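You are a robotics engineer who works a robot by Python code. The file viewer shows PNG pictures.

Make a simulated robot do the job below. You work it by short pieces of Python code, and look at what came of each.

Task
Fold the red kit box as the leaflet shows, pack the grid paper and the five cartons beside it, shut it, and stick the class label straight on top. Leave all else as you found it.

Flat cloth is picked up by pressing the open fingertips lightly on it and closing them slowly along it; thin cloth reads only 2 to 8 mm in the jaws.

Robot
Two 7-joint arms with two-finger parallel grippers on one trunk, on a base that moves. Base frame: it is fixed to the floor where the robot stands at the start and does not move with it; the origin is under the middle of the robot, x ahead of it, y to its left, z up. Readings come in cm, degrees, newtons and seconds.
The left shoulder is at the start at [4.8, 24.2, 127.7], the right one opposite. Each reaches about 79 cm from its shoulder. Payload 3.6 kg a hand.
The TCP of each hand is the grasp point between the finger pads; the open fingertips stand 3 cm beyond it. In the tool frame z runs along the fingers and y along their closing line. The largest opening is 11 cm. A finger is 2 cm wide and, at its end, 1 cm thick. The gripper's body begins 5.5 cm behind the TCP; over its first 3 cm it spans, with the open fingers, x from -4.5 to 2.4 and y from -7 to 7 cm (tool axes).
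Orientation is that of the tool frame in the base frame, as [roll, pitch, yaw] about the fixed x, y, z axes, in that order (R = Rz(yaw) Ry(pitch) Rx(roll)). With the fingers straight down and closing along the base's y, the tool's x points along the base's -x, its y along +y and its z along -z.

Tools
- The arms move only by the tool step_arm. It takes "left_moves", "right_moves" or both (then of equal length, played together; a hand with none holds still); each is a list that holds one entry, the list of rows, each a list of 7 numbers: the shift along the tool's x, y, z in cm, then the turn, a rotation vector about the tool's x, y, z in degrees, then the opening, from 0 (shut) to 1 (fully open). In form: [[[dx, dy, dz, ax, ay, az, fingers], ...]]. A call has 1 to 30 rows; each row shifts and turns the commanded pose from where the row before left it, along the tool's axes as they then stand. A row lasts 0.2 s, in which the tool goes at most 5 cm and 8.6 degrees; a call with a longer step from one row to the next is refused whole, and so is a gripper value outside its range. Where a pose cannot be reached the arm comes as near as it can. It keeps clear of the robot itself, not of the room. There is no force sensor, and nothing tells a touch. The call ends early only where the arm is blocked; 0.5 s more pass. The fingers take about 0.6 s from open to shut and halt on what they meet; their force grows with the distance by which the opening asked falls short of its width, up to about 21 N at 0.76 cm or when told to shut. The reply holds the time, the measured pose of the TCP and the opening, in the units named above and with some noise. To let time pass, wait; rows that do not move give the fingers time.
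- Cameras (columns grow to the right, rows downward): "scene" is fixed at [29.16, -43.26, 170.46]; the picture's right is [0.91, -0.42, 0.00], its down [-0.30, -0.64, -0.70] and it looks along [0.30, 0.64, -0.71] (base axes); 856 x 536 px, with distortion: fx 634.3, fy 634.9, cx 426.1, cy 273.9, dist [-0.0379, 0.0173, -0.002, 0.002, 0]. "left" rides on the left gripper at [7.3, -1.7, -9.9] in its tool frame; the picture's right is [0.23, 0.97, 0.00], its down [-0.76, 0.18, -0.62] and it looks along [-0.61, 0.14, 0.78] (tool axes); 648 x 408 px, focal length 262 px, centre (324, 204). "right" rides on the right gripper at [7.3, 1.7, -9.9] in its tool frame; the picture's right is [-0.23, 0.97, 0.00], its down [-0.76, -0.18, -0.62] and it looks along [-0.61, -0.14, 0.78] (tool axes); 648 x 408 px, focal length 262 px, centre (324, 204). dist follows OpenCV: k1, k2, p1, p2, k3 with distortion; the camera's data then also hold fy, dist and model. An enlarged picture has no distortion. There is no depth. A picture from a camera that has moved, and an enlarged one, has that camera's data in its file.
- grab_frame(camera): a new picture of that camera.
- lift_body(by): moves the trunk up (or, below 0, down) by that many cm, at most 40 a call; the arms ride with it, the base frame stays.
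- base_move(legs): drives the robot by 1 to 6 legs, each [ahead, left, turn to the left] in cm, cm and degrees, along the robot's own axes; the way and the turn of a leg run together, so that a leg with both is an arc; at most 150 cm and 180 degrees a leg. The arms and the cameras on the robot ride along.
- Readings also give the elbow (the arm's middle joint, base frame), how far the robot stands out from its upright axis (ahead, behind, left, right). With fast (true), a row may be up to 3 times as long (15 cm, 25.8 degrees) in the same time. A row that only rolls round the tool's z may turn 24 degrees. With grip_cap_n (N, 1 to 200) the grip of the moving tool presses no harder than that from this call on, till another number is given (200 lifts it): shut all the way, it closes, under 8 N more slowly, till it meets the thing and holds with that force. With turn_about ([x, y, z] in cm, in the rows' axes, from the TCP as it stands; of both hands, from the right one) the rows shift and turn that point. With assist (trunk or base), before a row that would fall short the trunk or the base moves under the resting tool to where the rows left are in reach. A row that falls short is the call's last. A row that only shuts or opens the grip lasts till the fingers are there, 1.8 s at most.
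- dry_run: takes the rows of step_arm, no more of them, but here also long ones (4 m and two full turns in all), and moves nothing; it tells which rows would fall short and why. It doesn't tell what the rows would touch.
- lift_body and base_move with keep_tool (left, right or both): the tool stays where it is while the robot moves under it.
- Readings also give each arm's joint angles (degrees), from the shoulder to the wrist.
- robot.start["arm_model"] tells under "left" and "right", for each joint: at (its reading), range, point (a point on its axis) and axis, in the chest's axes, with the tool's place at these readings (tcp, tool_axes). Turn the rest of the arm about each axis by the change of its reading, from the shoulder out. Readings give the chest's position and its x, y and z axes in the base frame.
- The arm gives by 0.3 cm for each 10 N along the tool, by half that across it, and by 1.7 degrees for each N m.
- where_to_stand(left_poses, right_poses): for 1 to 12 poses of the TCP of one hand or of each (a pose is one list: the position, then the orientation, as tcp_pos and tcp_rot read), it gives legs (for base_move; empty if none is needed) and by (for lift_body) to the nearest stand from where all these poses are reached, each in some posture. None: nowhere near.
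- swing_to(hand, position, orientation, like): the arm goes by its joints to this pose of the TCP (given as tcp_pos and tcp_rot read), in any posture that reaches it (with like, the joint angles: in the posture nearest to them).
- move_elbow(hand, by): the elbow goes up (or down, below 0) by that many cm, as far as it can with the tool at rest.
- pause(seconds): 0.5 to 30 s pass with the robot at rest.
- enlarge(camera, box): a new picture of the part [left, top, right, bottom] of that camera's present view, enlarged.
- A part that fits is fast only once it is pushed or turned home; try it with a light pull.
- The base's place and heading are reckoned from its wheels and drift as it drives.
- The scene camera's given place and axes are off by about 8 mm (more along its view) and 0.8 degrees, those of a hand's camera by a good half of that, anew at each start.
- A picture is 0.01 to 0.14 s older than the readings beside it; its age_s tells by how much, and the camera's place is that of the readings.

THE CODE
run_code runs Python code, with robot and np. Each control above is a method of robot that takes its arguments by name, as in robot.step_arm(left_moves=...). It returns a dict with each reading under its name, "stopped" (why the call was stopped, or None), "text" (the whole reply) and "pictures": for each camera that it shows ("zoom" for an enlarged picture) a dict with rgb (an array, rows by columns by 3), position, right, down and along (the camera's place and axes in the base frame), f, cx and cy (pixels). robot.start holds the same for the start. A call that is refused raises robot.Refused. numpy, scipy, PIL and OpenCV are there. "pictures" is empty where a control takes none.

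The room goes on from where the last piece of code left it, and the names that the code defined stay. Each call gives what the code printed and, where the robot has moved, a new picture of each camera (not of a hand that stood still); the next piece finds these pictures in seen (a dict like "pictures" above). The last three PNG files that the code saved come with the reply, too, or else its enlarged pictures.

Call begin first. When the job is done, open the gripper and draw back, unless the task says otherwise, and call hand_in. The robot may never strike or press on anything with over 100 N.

Request:
begin()

```text
The code runs in /workdir/runs/start0.
clock: 0.0
left_tcp_pos: [16.15, 57.82, 94.48]
left_tcp_rot: [-179.9, 0.0, -179.9]
left_finger_gap: 10.98
left_joint angles: [-47.3, 42.9, 53.8, 112.3, 99.9, -114.2, 20.9]
left_elbow: [-10.87, 47.05, 113.16]
right_tcp_pos: [39.35, -33.03, 100.77]
right_tcp_rot: [-180.0, -0.1, -180.0]
right_finger_gap: 11.0
right_joint angles: [94.4, 68.6, -105.4, 116.8, -124.1, 91.0, -157.8]
right_elbow: [18.79, -52.29, 126.87]
trunk travel left (down, up): [-39.2, 37.1]
robot x, y, heading: [-0.13, -0.21, 0.1]
stands out: [44.6, 27.0, 64.9, 59.2]
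chest position: [2.73, 0.06, 127.82]
chest axes: [[0.9969, 0.0, -0.078], [0.0, 1.0, -0.0001], [0.078, 0.0001, 0.9969]]
at 0 s; pictures: scene, right, left
```

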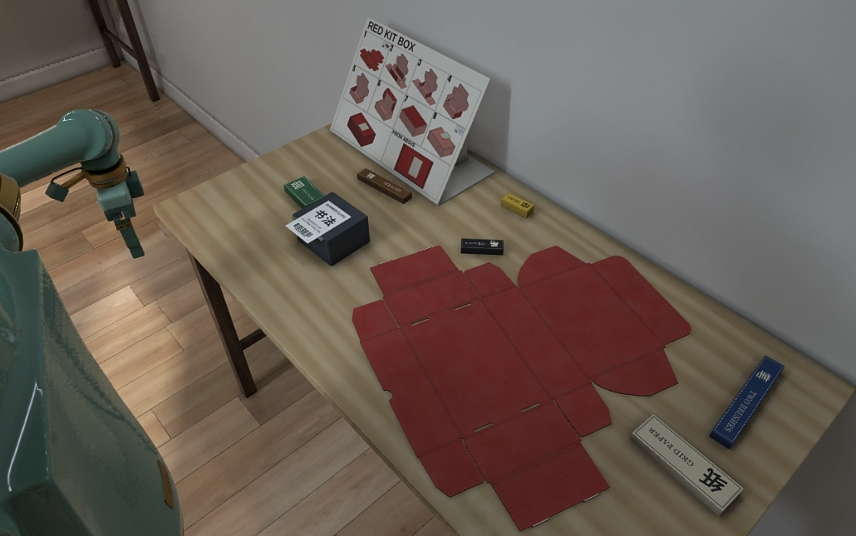

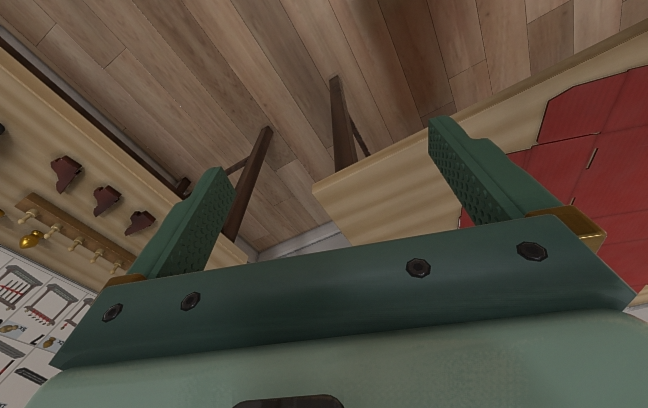

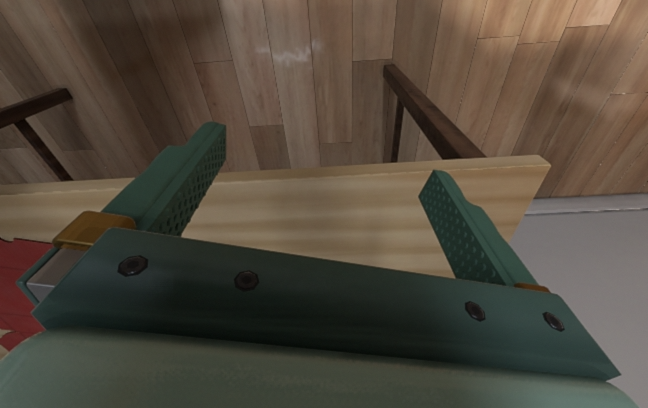

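```python
import time
print(robot.start.keys())
print(robot.start['arm_model'])
from PIL import Image
r=robot.enlarge(camera='scene',box=[320,10,500,210])
Image.fromarray(r['pictures']['zoom']['rgb']).save('a.png')
print({k:v for k,v in r['pictures']['zoom'].items() if k!='rgb'}, r['pictures']['zoom']['rgb'].shape)
r=robot.enlarge(camera='scene',box=[340,230,700,536])
Image.fromarray(r['pictures']['zoom']['rgb']).save('b.png')
r=robot.enlarge(camera='scene',box=[270,150,550,280])
Image.fromarray(r['pictures']['zoom']['rgb']).save('c.png')
print({k:v for k,v in robot.start['pictures']['scene'].items() if k!='rgb'})
```

```text
dict_keys(['stopped', 'text', 'clock', 'left_tcp_pos', 'left_tcp_rot', 'left_finger_gap', 'left_joint angles', 'left_elbow', 'right_tcp_pos', 'right_tcp_rot', 'right_finger_gap', 'right_joint angles', 'right_elbow', 'trunk travel left (down, up)', 'robot x, y, heading', 'stands out', 'chest position', 'chest axes', 'pictures', 'arm_model'])
{'left': {'at': [-47.34, 42.92, 53.84, 112.33, 99.89, -114.21, 20.91], 'range': [[-66.0, 170.0], [-23.0, 147.0], [-147.0, 147.0], [2.0, 144.0], [-164.0, 164.0], [-164.0, 164.0], [-172.0, 172.0]], 'point': [[1.97, 17.36, 0.02], [1.97, 24.16, 0.03], [-3.07, 30.54, -4.62], [-12.48, 47.14, -15.64], [-4.3, 52.28, -15.83], [14.27, 57.93, -13.24], [14.7, 57.93, -18.72]], 'axis': [[0.0, -1.0, -0.0001], [0.6779, 0.0, -0.7352], [0.5383, -0.681, 0.4964], [0.2519, -0.432, -0.866], [-0.9484, -0.2881, -0.1321], [-0.3477, -0.8088, 0.4742], [-0.0784, -0.0002, 0.9969]], 'slides': [False, False, False, False, False, False, False], 'tcp': [15.76, 57.93, -32.18], 'tool_axes': [[-0.9969, 0.0005, -0.0784], [0.0005, 1.0, 0.0002], [0.0784, 0.0002, -0.9969]]}, 'right': {'at': [94.44, 68.56, -105.4, 116.77, -124.08, 90.99, -157.83], 'range':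 [[-66.0, 170.0], [-23.0, 147.0], [-147.0, 147.0], [2.0, 144.0], [-164.0, 164.0], [-164.0, 164.0], [-172.0, 172.0]], 'point': [[1.97, -17.37, 0.02], [1.97, -24.18, 0.02], [5.38, -32.89, 0.29], [16.01, -52.19, 0.34], [24.18, -47.39, -1.57], [36.96, -33.01, -5.23], [37.39, -33.01, -10.71]], 'axis': [[0.0, -1.0, -0.0001], [0.0777, 0.0001, -0.997], [0.3645, -0.9308, 0.0283], [0.1716, 0.0971, 0.9804], [0.653, 0.7339, -0.187], [-0.2858, 0.8022, -0.5243], [0.0781, -0.0002, -0.9969]], 'slides': [False, False, False, False, False, False, False], 'tcp': [38.45, -33.02, -24.17], 'tool_axes': [[-0.9969, 0.0011, -0.0781], [0.0011, 1.0, -0.0002], [0.0781, -0.0002, -0.9969]]}}
{'position': array([ 29.16, -43.26, 170.46]), 'right': array([ 0.9075, -0.42  ,  0.    ]), 'down': array([-0.2985, -0.6449, -0.7036]), 'along': array([ 0.2955,  0.6385, -0.7106]), 'f': 1692.1, 'cx': 472.0, 'cy': 706.7, 'age_s': 0.058} (537, 856, 3)
{'position': array([ 29.16, -43.26, 170.46]), 'right': array([ 0.9075, -0.42  ,  0.    ]), 'down': array([-0.2985, -0.6449, -0.7036]), 'along': array([ 0.2955,  0.6385, -0.7106]), 'f': 634.3, 'cx': 426.1, 'cy': 273.9, 'fy': 634.9, 'dist': array([-0.0379,  0.0173, -0.002 ,  0.002 ,  0.    ]), 'model': 'radial', 'age_s': 0.058}
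at 0 s; pictures: a.png, b.png, c.png
```

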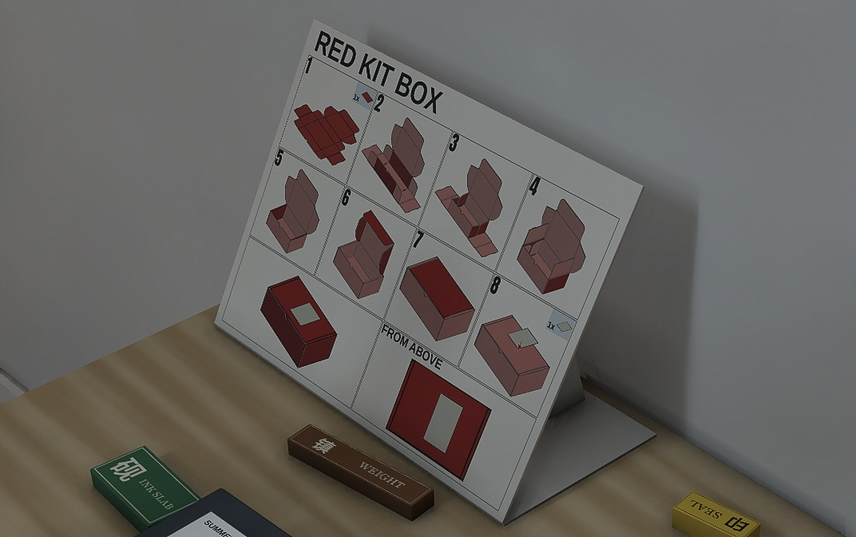

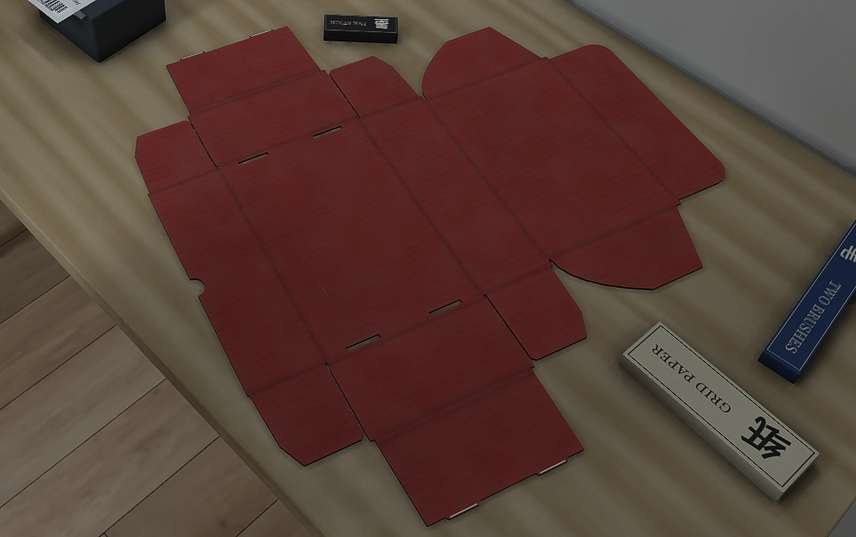

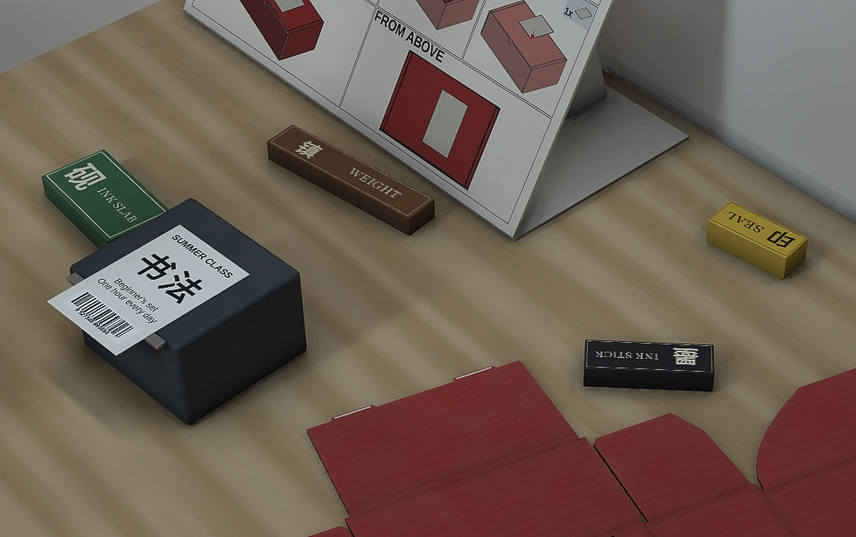

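```python
def zoom(box,name,cam='scene',gain=1.0):
    r=robot.enlarge(camera=cam,box=list(box))
    p=r['pictures']['zoom']
    im=p['rgb']
    if gain!=1: im=np.clip(im.astype(float)*gain,0,255).astype(np.uint8)
    Image.fromarray(im).save(name)
    return p
zoom([350,35,450,105],'a.png',gain=1.7)
zoom([395,65,485,165],'b.png',gain=1.7)
zoom([335,70,445,195],'c.png',gain=1.7)
```

```text
at 0 s; pictures: a.png, b.png, c.png
```

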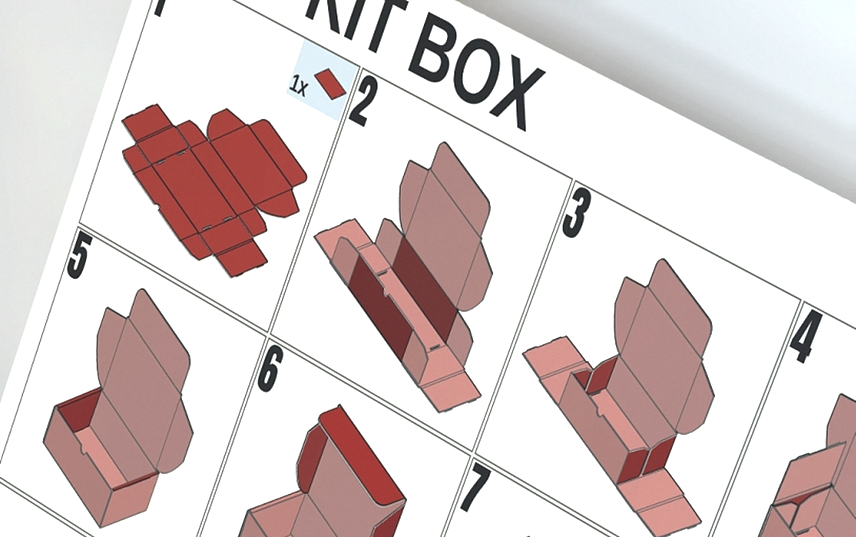

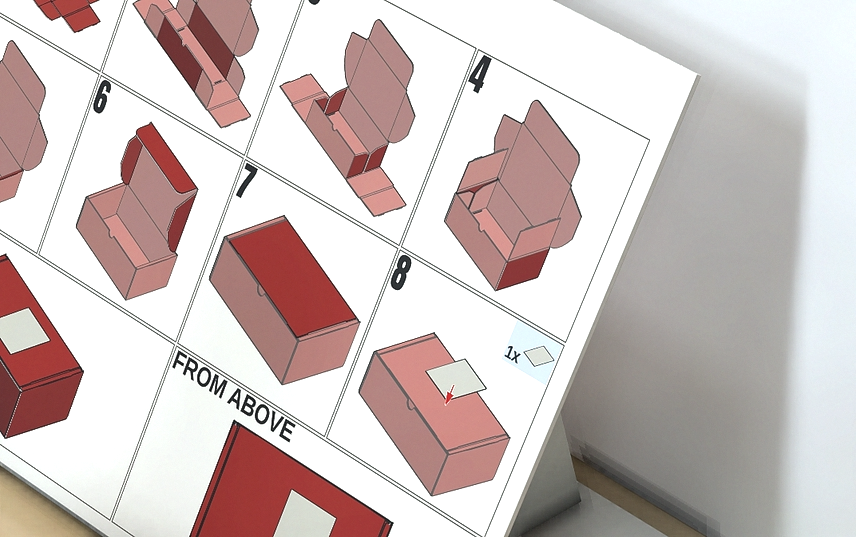

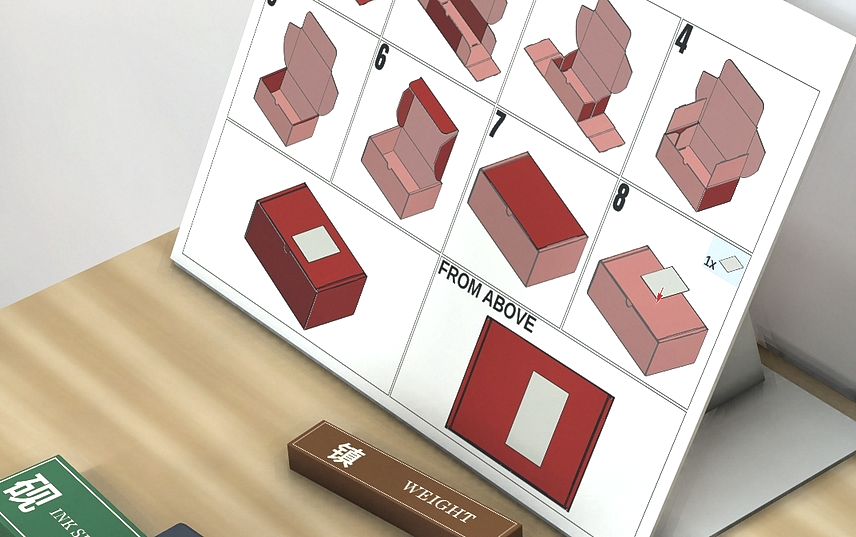

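```python
import cv2
from scipy.spatial.transform import Rotation as Rot
from scipy.optimize import least_squares
from PIL import ImageDraw
np.set_printoptions(precision=2,suppress=True,linewidth=170)
def camR(p): 
    M=np.array([p['right'],p['down'],p['along']],float).T
    u,s,vt=np.linalg.svd(M); return u@vt
def Kof(p): return np.array([[p['f'],0,p['cx']],[0,p.get('fy',p['f']),p['cy']],[0,0,1.]])
def ray(p,uv):
    uv=np.array(uv,float).reshape(-1,1,2)
    d=p.get('dist',None)
    n=cv2.undistortPoints(uv,Kof(p),None if d is None else np.array(d,float)).reshape(-1,2)
    v=np.c_[n,np.ones(len(n))]@camR(p).T
    return v/np.linalg.norm(v,axis=1,keepdims=True)
def onz(p,uv,z):
    v=ray(p,uv); o=np.array(p['position'],float)
    P=o+v*((z-o[2])/v[:,2])[:,None]
    return P if np.array(uv).ndim>1 else P[0]
def proj(p,P):
    P=np.array(P,float); one=P.ndim==1
    Q=(P.reshape(-1,3)-np.array(p['position']))@camR(p)
    d=p.get('dist',None)
    uv,_=cv2.projectPoints(Q.reshape(-1,1,3),np.zeros(3),np.zeros(3),Kof(p),np.zeros(5) if d is None else np.array(d,float))
    uv=uv.reshape(-1,2)
    return uv[0] if one else uv
def tri(*obs):
    A=np.zeros((3,3));b=np.zeros(3);L=[]
    for p,uv in obs:
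        v=ray(p,uv)[0];o=np.array(p['position'],float);M=np.eye(3)-np.outer(v,v);A+=M;b+=M@o;L.append((M,o))
    X=np.linalg.solve(A,b)
    return X,[round(float(np.linalg.norm(M@(X-o))),2) for M,o in L]
S0=robot.start['pictures']
for k in ('left','right'): print({a:b for a,b in S0[k].items() if a!='rgb'})
print(tri((S0['scene'],(153,208)),(S0['left'],(550,167))))
print(tri((S0['scene'],(474,431)),(S0['right'],(586,170))))
print(tri((S0['scene'],(448,497)),(S0['right'],(549,99))))
zoom([500,50,648,220],'a.png',cam='right',gain=1.3)
zoom([400,380,600,536],'b.png',gain=1.7)
zoom([340,230,540,360],'c.png',gain=1.7)
```

```text
{'position': array([  8.84,  56.25, 104.37]), 'right': array([-0.23,  0.97, -0.  ]), 'down': array([0.76, 0.18, 0.62]), 'along': array([ 0.61,  0.14, -0.78]), 'f': 261.7, 'cx': 324.0, 'cy': 204.0, 'age_s': 0.049}
{'position': array([ 32.07, -31.38, 110.67]), 'right': array([ 0.23,  0.97, -0.  ]), 'down': array([ 0.76, -0.18,  0.62]), 'along': array([ 0.61, -0.14, -0.78]), 'f': 261.7, 'cx': 324.0, 'cy': 204.0, 'age_s': 0.036}
(array([19.01, 88.17, 75.79]), [0.33, 0.33])
(array([60.56,  3.18, 76.66]), [1.09, 1.09])
(array([52.03, -1.57, 70.01]), [0.38, 0.38])
at 0 s; pictures: a.png, b.png, c.png
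```

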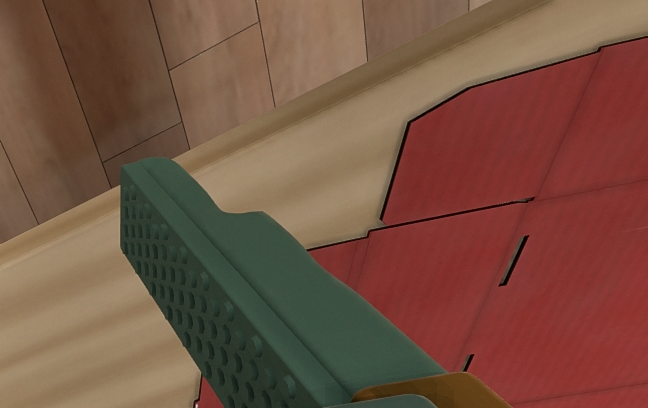

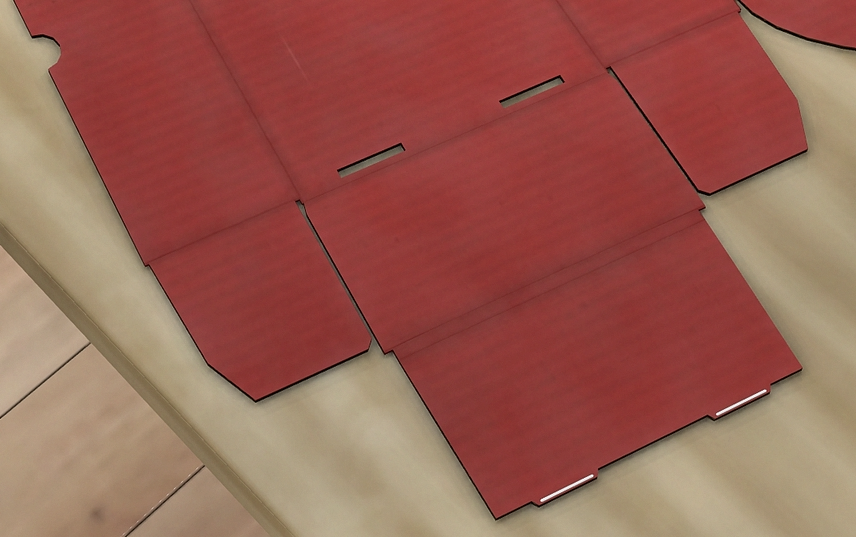

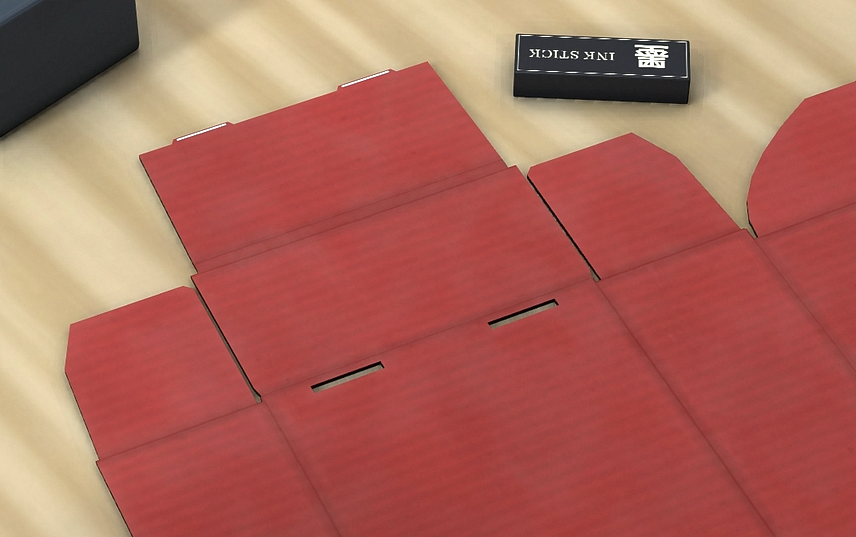

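```python
pr=zoom([500,50,648,220],'a.png',cam='right',gain=1.3)
ps=zoom([400,380,600,536],'b.png',gain=1.7)
pairs=[((409,122),(256,401)),((470,87),(207,364)),((600,49),(148,265)),((533,199),(300,201)),((369,230),(386,353)),((526,236),(338,171)),((500,286),(404,150))]
for a,b in pairs: print(tri((pr,a),(ps,b)))
for z in (72,75):
  print(z)
  print(onz(S0['scene'],[(153,208),(455,536),(855,388),(748,536),(330,125)],z))
```

```text
(array([52.17, -1.84, 70.33]), [0.41, 0.41])
(array([50.58,  0.61, 70.97]), [0.51, 0.51])
(array([49.74,  6.14, 71.98]), [0.67, 0.67])
(array([58.54,  6.14, 71.96]), [0.45, 0.45])
(array([59.18, -2.53, 70.64]), [0.21, 0.21])
(array([61.21,  6.75, 72.04]), [0.32, 0.32])
(array([64.84,  6.24, 72.35]), [0.28, 0.28])
72
[[ 18.7   93.98  72.  ]
 [ 50.02  -8.83  72.  ]
 [130.21 -15.9   72.  ]
 [ 91.46 -28.31  72.  ]
 [ 70.27 110.92  72.  ]]
75
[[ 19.02  89.8   75.  ]
 [ 49.38  -9.88  75.  ]
 [127.13 -16.73  75.  ]
 [ 89.56 -28.77  75.  ]
 [ 69.01 106.22  75.  ]]
at 0 s; pictures: a.png, b.png
```

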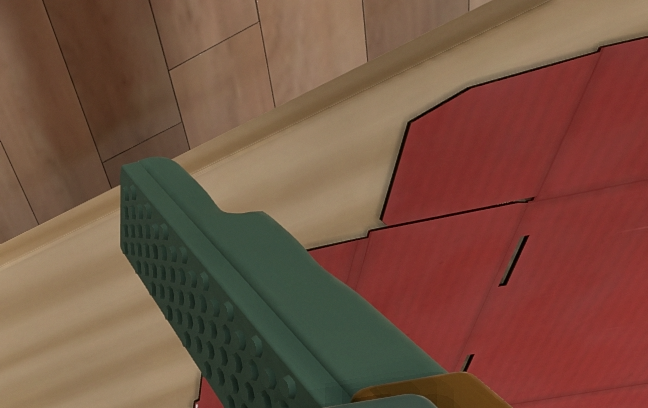

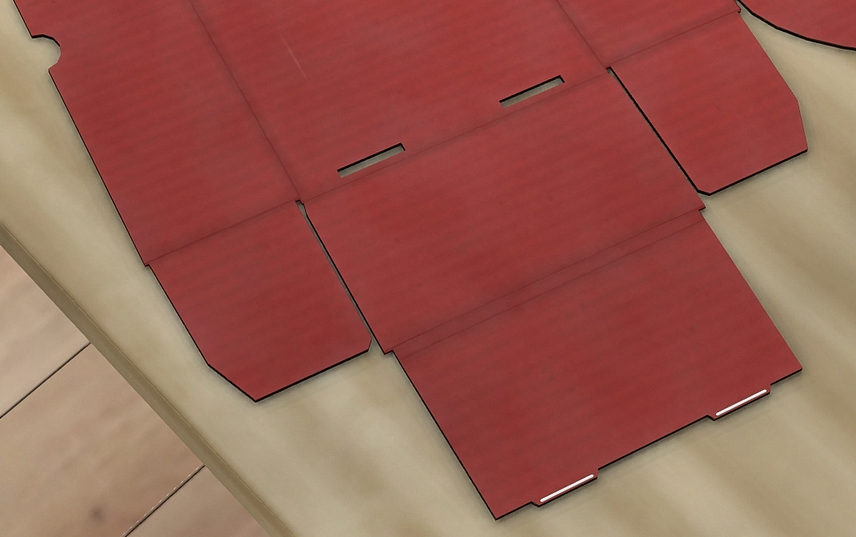

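```python
def topview(p,z,xr,yr,s=8,o=(0,0),ang=0,gain=1.5,grid=5,name=None):
    # frame rotated by ang about o; image: up=+X, left=+Y
    H=int((xr[1]-xr[0])*s);W=int((yr[1]-yr[0])*s)
    X=xr[1]-(np.arange(H)+.5)/s;Y=yr[1]-(np.arange(W)+.5)/s
    XX,YY=np.meshgrid(X,Y,indexing='ij')
    c,sn=np.cos(np.radians(ang)),np.sin(np.radians(ang))
    P=np.stack([o[0]+c*XX-sn*YY,o[1]+sn*XX+c*YY,np.full_like(XX,z)],-1).reshape(-1,3)
    Q=(P-np.array(p['position']))@camR(p)
    x=Q[:,0]/Q[:,2];y=Q[:,1]/Q[:,2]
    d=p.get('dist',None)
    if d is not None:
        r2=x*x+y*y;k=1+d[0]*r2+d[1]*r2*r2
        x,y=x*k+2*d[2]*x*y+d[3]*(r2+2*x*x),y*k+d[2]*(r2+2*y*y)+2*d[3]*x*y
    u=x*p['f']+p['cx'];v=y*p.get('fy',p['f'])+p['cy']
    u[Q[:,2]<=0]=-10
    im=cv2.remap(p['rgb'],u.reshape(H,W).astype(np.float32)-.5,v.reshape(H,W).astype(np.float32)-.5,cv2.INTER_CUBIC)
    im=np.clip(im*float(gain),0,255).astype(np.uint8)
    I=Image.fromarray(im);D=ImageDraw.Draw(I,'RGBA')
    if grid:
        for gx in np.arange(np.ceil(xr[0]/grid)*grid,xr[1],grid):
            r=(xr[1]-gx)*s;D.line([0,r,W,r],fill=(0,255,255,60));D.text((2,r),'%g'%gx,fill=(255,255,0,255))
        for gy in np.arange(np.ceil(yr[0]/grid)*grid,yr[1],grid):
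            cc=(yr[1]-gy)*s;D.line([cc,0,cc,H],fill=(0,255,255,60));D.text((cc+2,2),'%g'%gy,fill=(255,255,0,255))
    if name: I.save(name)
    return I
topview(S0['scene'],75,(10,130),(-40,110),s=7,grid=10,name='a.png');
```

```text
at 0 s; pictures: a.png
```

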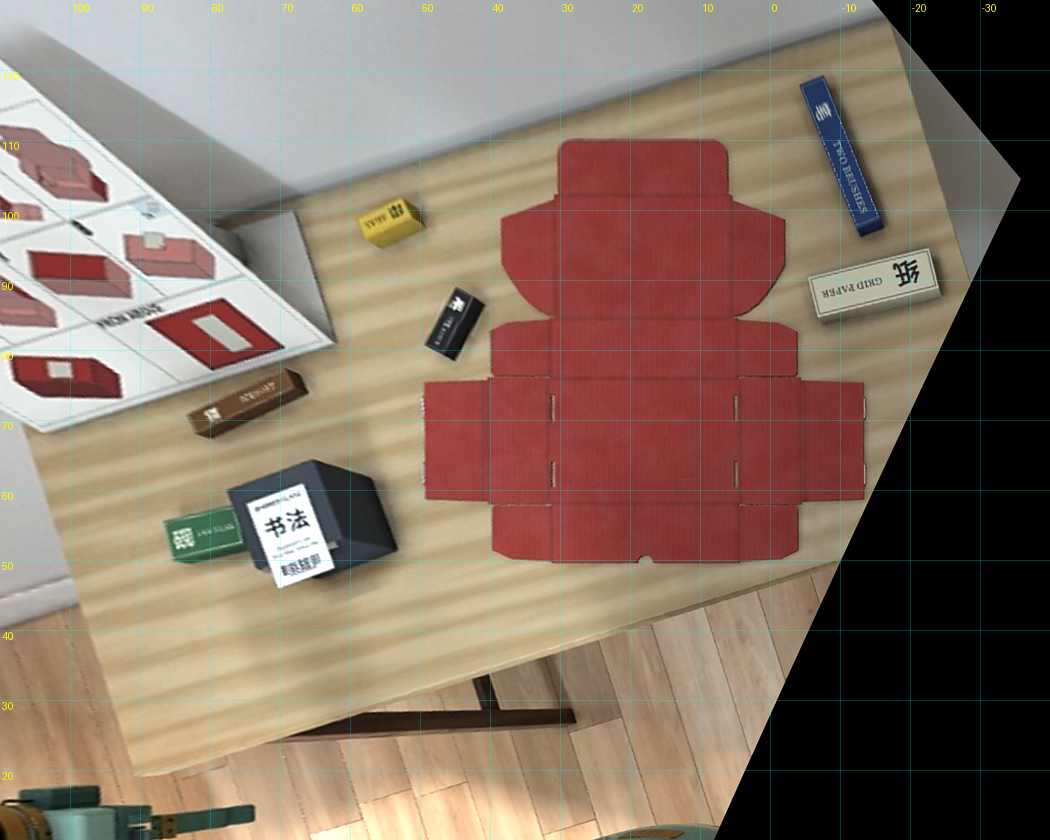

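```python
zoom([20,100,200,270],'a.png',gain=2)
zoom([90,180,170,265],'b.png',gain=2)
zoom([380,150,560,330],'c.png',cam='left',gain=1.5);
```

```text
at 0 s; pictures: a.png, b.png, c.png
```

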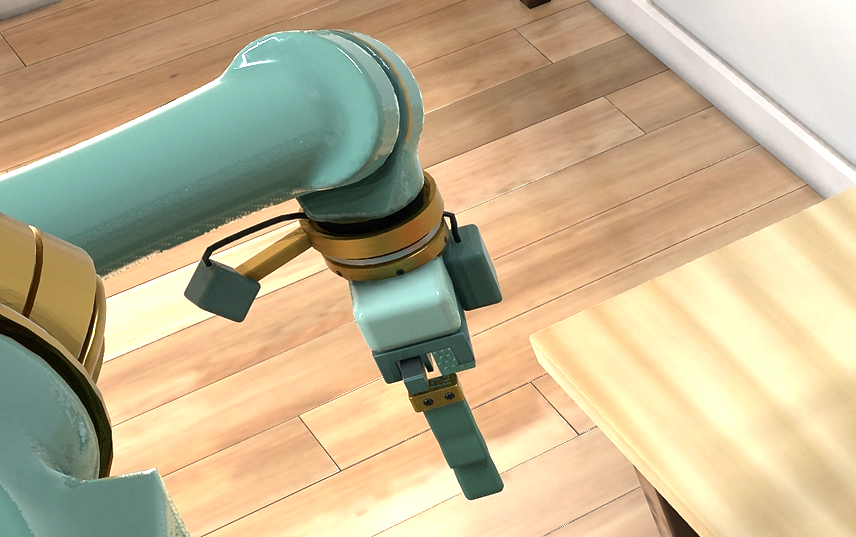

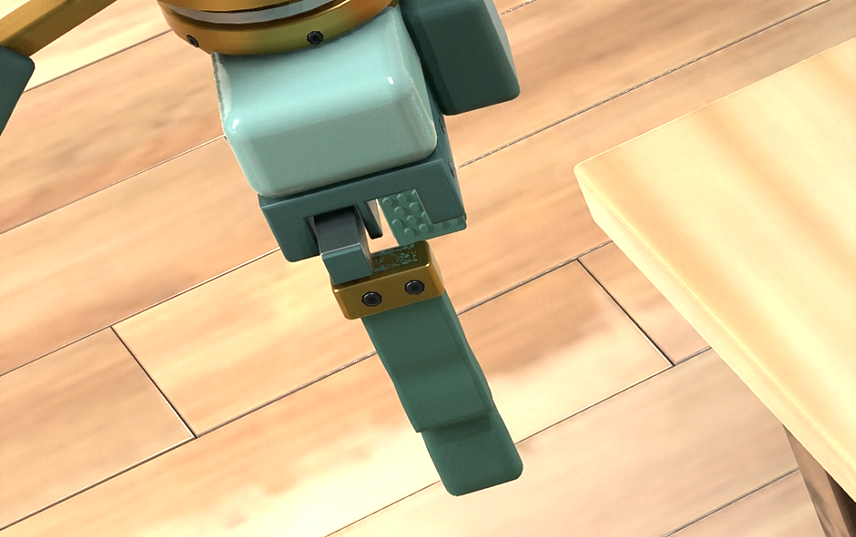

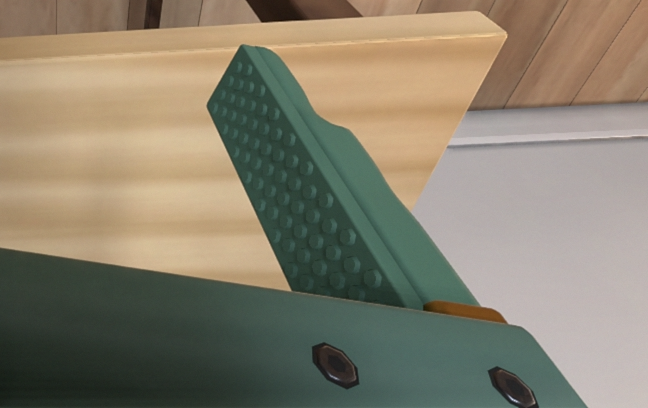

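```python
ST=dict(robot.start); PICS=dict(S0)
CMD={}; GR={'left':1.0,'right':1.0}
def Rof(rpy): return Rot.from_euler('xyz',rpy,degrees=True).as_matrix()
def rpy(R): return Rot.from_matrix(R).as_euler('xyz',degrees=True)
def rv(v): return Rot.from_rotvec(np.radians(np.array(v,float))).as_matrix()
def meas(h): return np.array(ST[h+'_tcp_pos'],float),Rof(ST[h+'_tcp_rot'])
def sync(h=None):
    for k in ([h] if h else ['left','right']): CMD[k]=meas(k)
def upd(r):
    for k,v in r.items():
        if k!='pictures': ST[k]=v
    for k,v in r.get('pictures',{}).items(): PICS[k]=v
    if r.get('stopped'): print('STOPPED:',r['stopped'])
    return r
sync()
r=upd(robot.step_arm(left_moves=[[[0,0,-3,0,0,0,1]]*3]))
print(r['text'])
r=upd(robot.base_move(legs=[[0,0,17]]))
print(r['text'])
sync()
```

```text
clock: 1.1
left_tcp_pos: [16.12, 58.04, 103.44]
left_tcp_rot: [180.0, 0.1, -179.9]
left_finger_gap: 10.98
left_joint angles: [-53.7, 47.5, 69.5, 117.7, 119.4, -129.2, 33.5]
left_elbow: [-10.75, 49.24, 116.66]
right_tcp_pos: [39.37, -33.03, 100.72]
right_tcp_rot: [-180.0, -0.1, -180.0]
right_finger_gap: 11.0
right_joint angles: [94.2, 68.4, -105.5, 116.6, -124.1, 90.7, -157.8]
right_elbow: [19.14, -52.24, 126.71]
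left joints allow a turn about the tool's z of: [220.0, -140.0]
trunk travel left (down, up): [-39.2, 37.1]
robot x, y, heading: [-0.13, -0.21, 0.1]
stands out: [44.6, 27.0, 65.0, 59.1]
chest position: [2.84, 0.02, 127.92]
chest axes: [[0.997, 0.0, -0.0773], [0.0, 1.0, 0.0001], [0.0773, -0.0001, 0.997]]
clock: 2.5
left_tcp_pos: [-2.01, 60.15, 103.4]
left_tcp_rot: [180.0, -0.1, -162.6]
left_finger_gap: 10.98
left_joint angles: [-53.7, 47.5, 69.4, 117.7, 119.5, -129.1, 33.5]
left_elbow: [-25.03, 43.37, 117.31]
right_tcp_pos: [47.42, -19.86, 100.64]
right_tcp_rot: [-180.0, 0.0, -162.8]
right_finger_gap: 11.0
right_joint angles: [94.2, 68.4, -105.5, 116.6, -124.1, 90.8, -157.8]
right_elbow: [33.44, -44.13, 127.13]
trunk travel left (down, up): [-39.3, 37.0]
robot x, y, heading: [-0.0, 0.13, 17.2]
stands out: [44.6, 29.6, 65.0, 59.2]
chest position: [2.78, 0.78, 127.92]
chest axes: [[0.9516, 0.2973, -0.0774], [-0.2982, 0.9545, 0.0002], [0.0739, 0.0229, 0.997]]
at 3 s; pictures: scene, right, left
```

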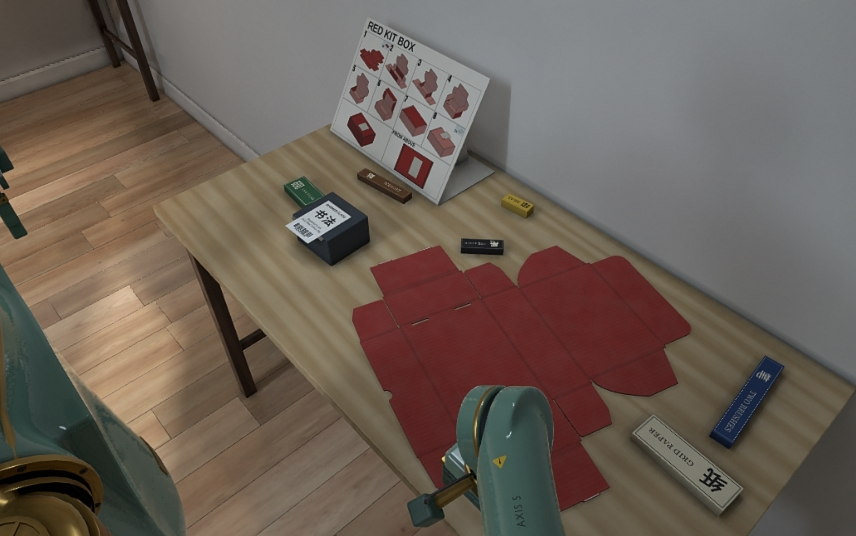

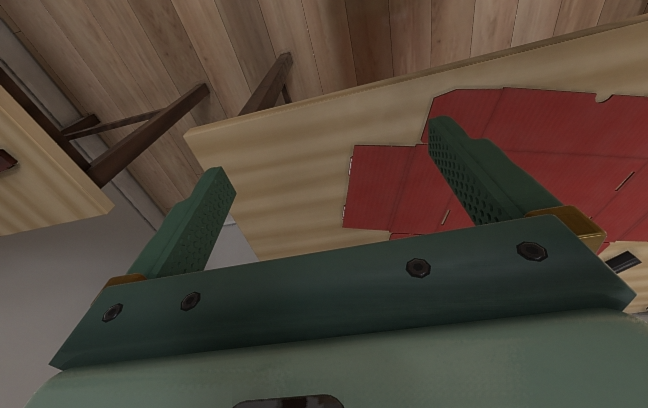

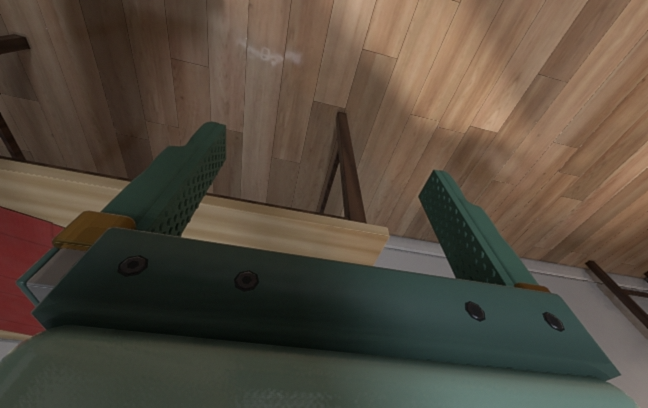

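```python
LIB=r'''
import numpy as np
WA=17.0
RW=rv([0,0,WA])   # W -> base
def toW(P): return np.array(P,float)@RW
def toB(P): return np.array(P,float)@RW.T
def picW(p):
    q=dict(p)
    for k in ('position','right','down','along'): q[k]=toW(p[k])
    return q
def meas(h): return toW(ST[h+'_tcp_pos']),RW.T@Rof(ST[h+'_tcp_rot'])
AM=robot.start['arm_model']
def fk(h,q,pts=False):
    m=AM[h];R=np.eye(3);t=np.zeros(3);P=[];A=[]
    for i in range(7):
        a=np.array(m['axis'][i],float);a/=np.linalg.norm(a);p=np.array(m['point'][i],float)
        P.append(R@p+t);A.append(R@a)
        Ri=rv(a*(q[i]-m['at'][i]))
        t=R@(p-Ri@p)+t;R=R@Ri
    pos=R@np.array(m['tcp'])+t;Rt=R@np.array(m['tool_axes']).T
    return (pos,Rt,np.array(P),np.array(A)) if pts else (pos,Rt)
def chest():
    return toW(ST['chest position']),RW.T@np.array(ST['chest axes']).T
def fkW(h,q):
    c,C=chest();p,R,P,A=fk(h,q,True);return c+C@p,C@R,P@C.T+c
def ik(h,pos,R,q0,it=60,ch=None):
    c,C=ch or chest();pt=C.T@(np.array(pos)-c);Rt=C.T@R
    q=np.array(q0,float);rg=np.array(AM[h]['range'])
    for _ in range(it):
        p,Rr,P,A=fk(h,q,True)
        e=np.r_[pt-p,20*Rot.from_matrix(Rt@Rr.T).as_rotvec()]
        if np.linalg.norm(e)<0.02: break
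        J=np.r_[np.cross(A,p-P).T,20*A.T]
        dq=J.T@np.linalg.solve(J@J.T+4*np.eye(6),e)
        n=np.abs(dq).max()
        if n>0.35: dq*=0.35/n
        q=np.clip(q+np.degrees(dq),rg[:,0]+2,rg[:,1]-2)
    return q,np.linalg.norm(e)
def iks(h,pos,R,n=30,ch=None):
    rg=np.array(AM[h]['range']);out=[]
    for _ in range(n):
        q,e=ik(h,pos,R,np.random.uniform(rg[:,0],rg[:,1]),ch=ch)
        if e<0.1: out.append(q)
    return out
def margin(h,q):
    rg=np.array(AM[h]['range']);return min((q-rg[:,0]).min(),(rg[:,1]-q).min())
def ori(z,x=None,y=None):
    z=np.array(z,float);z/=np.linalg.norm(z)
    if x is not None:
        x=np.array(x,float);x=x-z*(x@z);x/=np.linalg.norm(x);y=np.cross(z,x)
    else:
        y=np.array(y,float);y=y-z*(y@z);y/=np.linalg.norm(y);x=np.cross(y,z)
    return np.array([x,y,z]).T
DOWN=ori([0,0,-1],x=[-1,0,0])
def down(yaw=0): return rv([0,0,yaw])@DOWN
def rowdiff(a,b):
    return list(a[1].T@(b[0]-a[0]))+list(Rot.from_matrix(a[1].T@b[1]).as_rotvec(degrees=True))
def interp(a,b,t):
    return a[0]+(b[0]-a[0])*t, a[1]@rv(Rot.from_matrix(a[1].T@b[1]).as_rotvec(degrees=True)*t)
def nsteps(a,b,v,w):
    d=rowdiff(a,b);return max(1,int(np.ceil(max(np.linalg.norm(d[:3])/v,np.linalg.norm(d[3:])/w)-1e-6)))
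def show(h=None):
    for k in ([h] if h else ['left','right']):
        p,R=meas(k);c=CMD[k]
        print(k,'pos',p,'z',R[:,2],'x',R[:,0],'gap',ST[k+'_finger_gap'],'err',p-c[0],'%.1f deg'%np.linalg.norm(rowdiff(c,(p,R))[3:]),'q',np.round(ST[k+'_joint angles']).astype(int))
class Stop(Exception): pass
def play(L=None,Rr=None,v=3,w=6,dry=False,**kw):
    """L,Rr: lists of (pos,R,grip) waypoints (None entries keep). equal length if both."""
    W={k:x for k,x in (('left',L),('right',Rr)) if x is not None}
    n=len(next(iter(W.values())));cur={k:CMD[k] for k in W};g={k:GR[k] for k in W}
    rows={k:[] for k in W};poses={k:[] for k in W}
    for i in range(n):
        tg={};g2={}
        for k in W:
            wp=W[k][i]
            tg[k]=(cur[k][0] if wp[0] is None else np.array(wp[0],float),cur[k][1] if wp[1] is None else wp[1])
            g2[k]=g[k] if len(wp)<3 or wp[2] is None else wp[2]
        m=max(nsteps(cur[k],tg[k],v,w) for k in W)
        for k in W:
            a=cur[k]
            for j in range(1,m+1):
                b=interp(cur[k],tg[k],j/m);gg=float(np.clip(g[k]+(g2[k]-g[k])*j/m,0,1))
                rows[k].append([float(x) for x in rowdiff(a,b)]+[gg]);poses[k].append((b,gg));a=b
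            cur[k]=tg[k];g[k]=g2[k]
    N=len(next(iter(rows.values())))
    if dry:
        r=robot.dry_run(**{k+'_moves':[rows[k][:30]] for k in W});print(r['text']);return r
    for s in range(0,N,30):
        r=upd(robot.step_arm(**{k+'_moves':[rows[k][s:s+30]] for k in W},**kw))
        e=min(N,s+30)-1
        for k in W: CMD[k],GR[k]=poses[k][e]
        extra=[l for l in r['text'].split('\n') if not any(l.startswith(x) for x in ('clock','left_','right_','trunk travel','robot x','stands out','chest ','left joints allow','right joints allow'))]
        if extra: print('NOTE',extra)
        if r.get('stopped'):
            show();sync();raise Stop(r['stopped'])
    return r
def go(h,pos=None,R=None,g=None,**kw):
    return play(**{('L' if h=='left' else 'Rr'):[(pos,R,g)]},**kw)
def path(h,wps,**kw): return play(**{('L' if h=='left' else 'Rr'):wps},**kw)
def rel(h,d,**kw): return go(h,CMD[h][0]+np.array(d,float),**kw)
def swing(h,pos,R,like=None):
    kw={} if like is None else {'like':[float(x) for x in like]}
    r=upd(robot.swing_to(hand=h,position=[float(x) for x in toB(pos)],orientation=[float(x) for x in rpy(RW@R)],**kw))
    CMD[h]=(np.array(pos,float),R);show(h);return r
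def grab(cam):
    r=robot.grab_frame(camera=cam);p=r['pictures'][cam];PICS[cam]=p;return picW(p)
def zoom(box,name,cam='scene',gain=1.5):
    p=robot.enlarge(camera=cam,box=[int(x) for x in box])['pictures']['zoom']
    if name: Image.fromarray(np.clip(p['rgb'].astype(float)*gain,0,255).astype(np.uint8)).save(name)
    return picW(p)
'''
exec(LIB); sync(); show()
for h in ('left','right'): print(fkW(h,ST[h+'_joint angles'])[:2])
t=time.time()
for h,y in (('left',10),('right',-12)):
    for q in sorted(iks(h,[52,y,90],DOWN,n=25),key=lambda q:q[0]): print(h,np.round(q).astype(int),'elbow',fkW(h,q)[2][3],'m',round(margin(h,q)))
print(time.time()-t)
```

```text
left pos [ 15.66  58.11 103.4 ] z [-0. -0. -1.] x [-1.   -0.01  0.  ] gap 10.98 err [0. 0. 0.] 0.0 deg q [ -54   48   69  118  120 -129   34]
right pos [ 39.54 -32.86 100.64] z [ 0. -0. -1.] x [-1. -0.  0.] gap 11.0 err [0. 0. 0.] 0.0 deg q [  94   68 -106  117 -124   91 -158]
(array([ 15.81,  58.02, 103.49]), array([[-1., -0.,  0.],
       [-0.,  1., -0.],
       [-0., -0., -1.]]))
(array([ 39.54, -32.84, 100.64]), array([[-1.  , -0.01, -0.  ],
       [-0.01,  1.  , -0.  ],
       [ 0.  , -0.  , -1.  ]]))
left [ 38 -19   0  69 117 130 139] elbow [ 23.63  14.07 104.92] m 4
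left [  38  -19   -1   69   32 -131   54] elbow [ 23.66  14.24 104.88] m 4
left [  39  -13  -10   69   44 -133   62] elbow [ 24.26  16.88 104.39] m 10
left [  44    1  -32   69   67 -129   76] elbow [ 26.53  23.26 105.33] m 24
left [  48    6  -42   69   75 -124   79] elbow [ 27.7   25.53 106.55] m 29
left [  64   16  -74   69 -152  103 -163] elbow [ 31.54  30.13 112.78] m 9
left [  65   16  -76   69 -150  102 -162] elbow [ 31.72  30.24 113.15] m 10
left [  70   17  -85   69 -140   95 -156] elbow [ 32.66  30.64 115.22] m 16
left [ 74  17 -93  69 101 -89  80] elbow [ 33.43  30.67 117.14] m 40
left [ 100    3 -145   69  -69   51 -146] elbow [ 36.03  24.06 128.62] m 2
right [  54   16  -57   72   85 -115   81] elbow [ 29.49 -30.2  109.17] m 39
right [  57   18  -63   72   88 -110   82] elbow [ 30.21 -31.02 110.46] m 41
right [  61   19  -69   72 -157  106 -166] elbow [ 30.88 -31.61 111.73] m 6
right [  63   20  -74   72   93 -103   81] elbow [ 31.41 -32.   112.82] m 43
right [  98   10 -137   72  -82   56 -143] elbow [ 36.14 -27.66 127.49] m 10
right [  99    9 -141   72  -78   53 -144] elbow [ 36.22 -26.9  128.16] m 6
right [ 101    6 -145   72  -71   50 -145] elbow [ 36.27 -25.84 128.97] m 2
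2.6545562744140625
at 3 s; pictures: none, as the robot has not moved
```

```python
def best(h,pos,R,q0):
    q,e=ik(h,pos,R,q0); print(h,'ik',np.round(q).astype(int),round(e,2),'elbow',fkW(h,q)[2][3]); return q
q=best('left',[45,22,102],DOWN,[57,40,-63,90,88,-110,82])
swing('left',[45,22,102],DOWN,q)
q=best('right',[42,-25,102],DOWN,[57,40,-63,90,88,-110,82])
swing('right',[42,-25,102],DOWN,q)
r=upd(robot.lift_body(by=-8)); print(r['text']); sync(); show()
```

```text
left ik [  65   44  -64  106  115 -125   99] 0.0 elbow [ 26.46  43.85 116.88]
left pos [ 45.06  21.86 101.85] z [-0. -0. -1.] x [-1.    0.01  0.  ] gap 10.98 err [ 0.06 -0.14 -0.15] 0.4 deg q [  66   44  -66  106  114 -123   98]
right ik [  62   52  -62  114  115 -122   98] 0.0 elbow [ 23.61 -47.09 117.6 ]
right pos [ 42.11 -25.04 101.94] z [ 0.  0. -1.] x [-1.  0. -0.] gap 11.0 err [ 0.11 -0.04 -0.06] 0.1 deg q [  65   53  -66  114  114 -119   97]
clock: 14.3
left_tcp_pos: [36.52, 34.25, 94.02]
left_tcp_rot: [-179.9, -0.1, -163.2]
left_finger_gap: 10.98
left_joint angles: [84.7, 49.0, -85.8, 110.9, 113.8, -106.2, 95.1]
left_elbow: [14.21, 52.26, 114.88]
right_tcp_pos: [47.39, -11.78, 94.07]
right_tcp_rot: [180.0, 0.2, -163.0]
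right_finger_gap: 11.0
right_joint angles: [79.6, 57.6, -81.0, 119.0, 112.9, -108.2, 95.8]
right_elbow: [38.25, -39.27, 114.32]
trunk travel left (down, up): [-31.3, 45.0]
robot x, y, heading: [-0.0, 0.13, 17.1]
stands out: [50.6, 29.6, 52.3, 55.7]
chest position: [4.71, 1.47, 119.93]
chest axes: [[0.9459, 0.2944, -0.1362], [-0.2972, 0.9548, 0.0], [0.1301, 0.0404, 0.9907]]
left pos [44.94 22.08 94.02] z [-0. -0. -1.] x [-1.  0.  0.] gap 10.98 err [0. 0. 0.] 0.0 deg q [  85   49  -86  111  114 -106   95]
right pos [ 41.88 -25.12  94.07] z [ 0.  0. -1.] x [-1.  0. -0.] gap 11.0 err [0. 0. 0.] 0.0 deg q [  80   58  -81  119  113 -108   96]
at 14 s; pictures: scene, right, left
```

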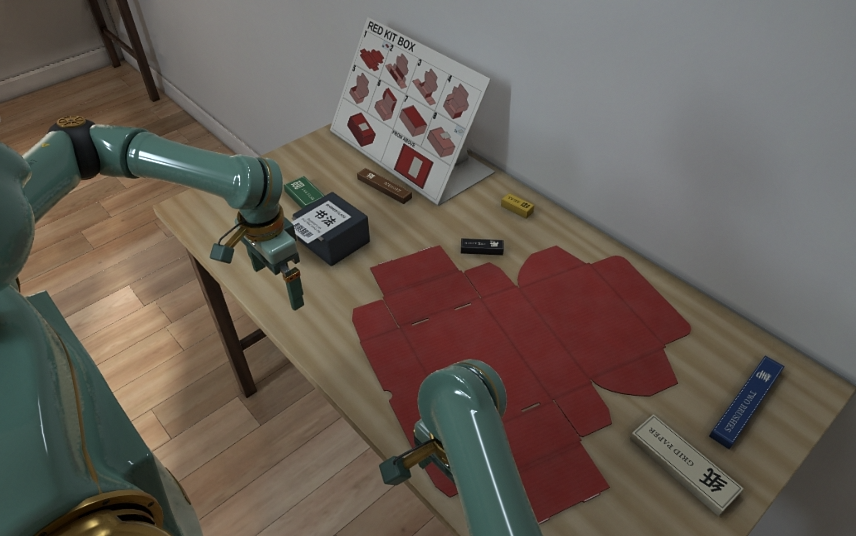

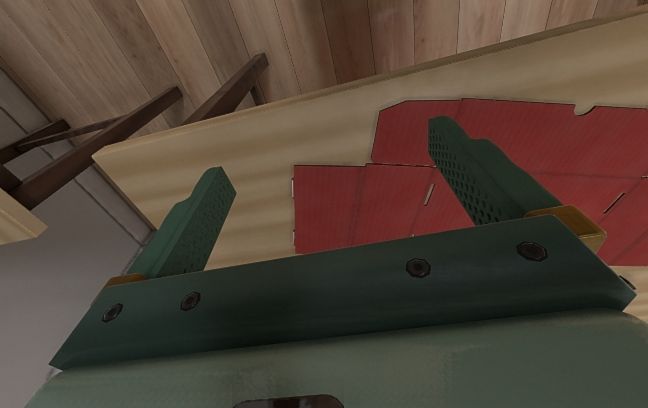

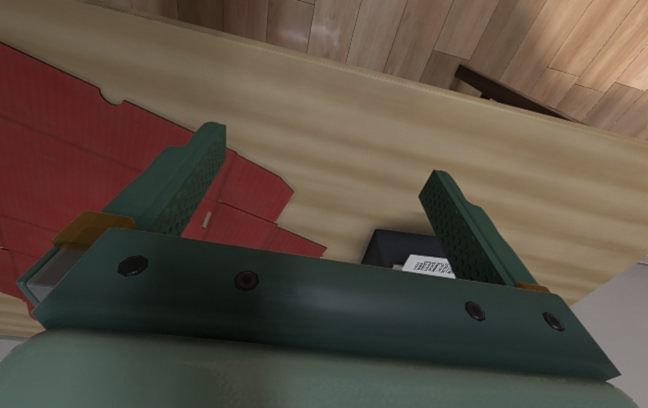

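```python
VIEWS=[]
def snap(h):
    robot.pause(seconds=0.5)
    p=grab(h); VIEWS.append((h,p)); return p
def tilt(yaw=0,pitch=0,roll=0):  # pitch>0: fingers point forward ; roll>0: fingers point to +Y (before yaw)
    return rv([0,0,yaw])@rv([0,-pitch,0])@rv([roll,0,0])@DOWN
go('right',[35,-42,100],DOWN)
for pos,R in [([55,15,100],tilt(0,10)),([58,20,95],tilt(-45,10)),([58,-2,92],tilt(0,0)),([50,0,95],tilt(0,25)),([58,-8,97],tilt(30,5))]:
    go('left',pos,R); snap('left')
go('left',[40,35,100],DOWN)
for pos,R in [([55,-15,100],tilt(0,10)),([58,-22,95],tilt(45,10)),([58,-2,92],tilt(0,0)),([50,-4,95],tilt(0,25)),([58,4,97],tilt(-30,5))]:
    go('right',pos,R); snap('right')
go('right',[30,-45,100],DOWN)
show()
SZ=zoom([340,225,710,536],'b.png')
ims=[cv2.resize(p['rgb'],(324,204)) for h,p in VIEWS]
Image.fromarray(np.vstack([np.hstack(ims[:5]),np.hstack(ims[5:])])).save('a.png')
```

```text
left pos [ 40.04  35.19 100.13] z [ 0.  0. -1.] x [-1.  0. -0.] gap 10.98 err [0.04 0.19 0.13] 0.0 deg q [  87   74  -78  120  125 -113   82]
right pos [ 30.2  -44.87  99.96] z [-0.  0. -1.] x [-1. -0.  0.] gap 11.0 err [ 0.2   0.13 -0.04] 0.3 deg q [  78  103  -74  129  123 -102   58]
at 49 s; pictures: scene, right, left, b.png, a.png
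```

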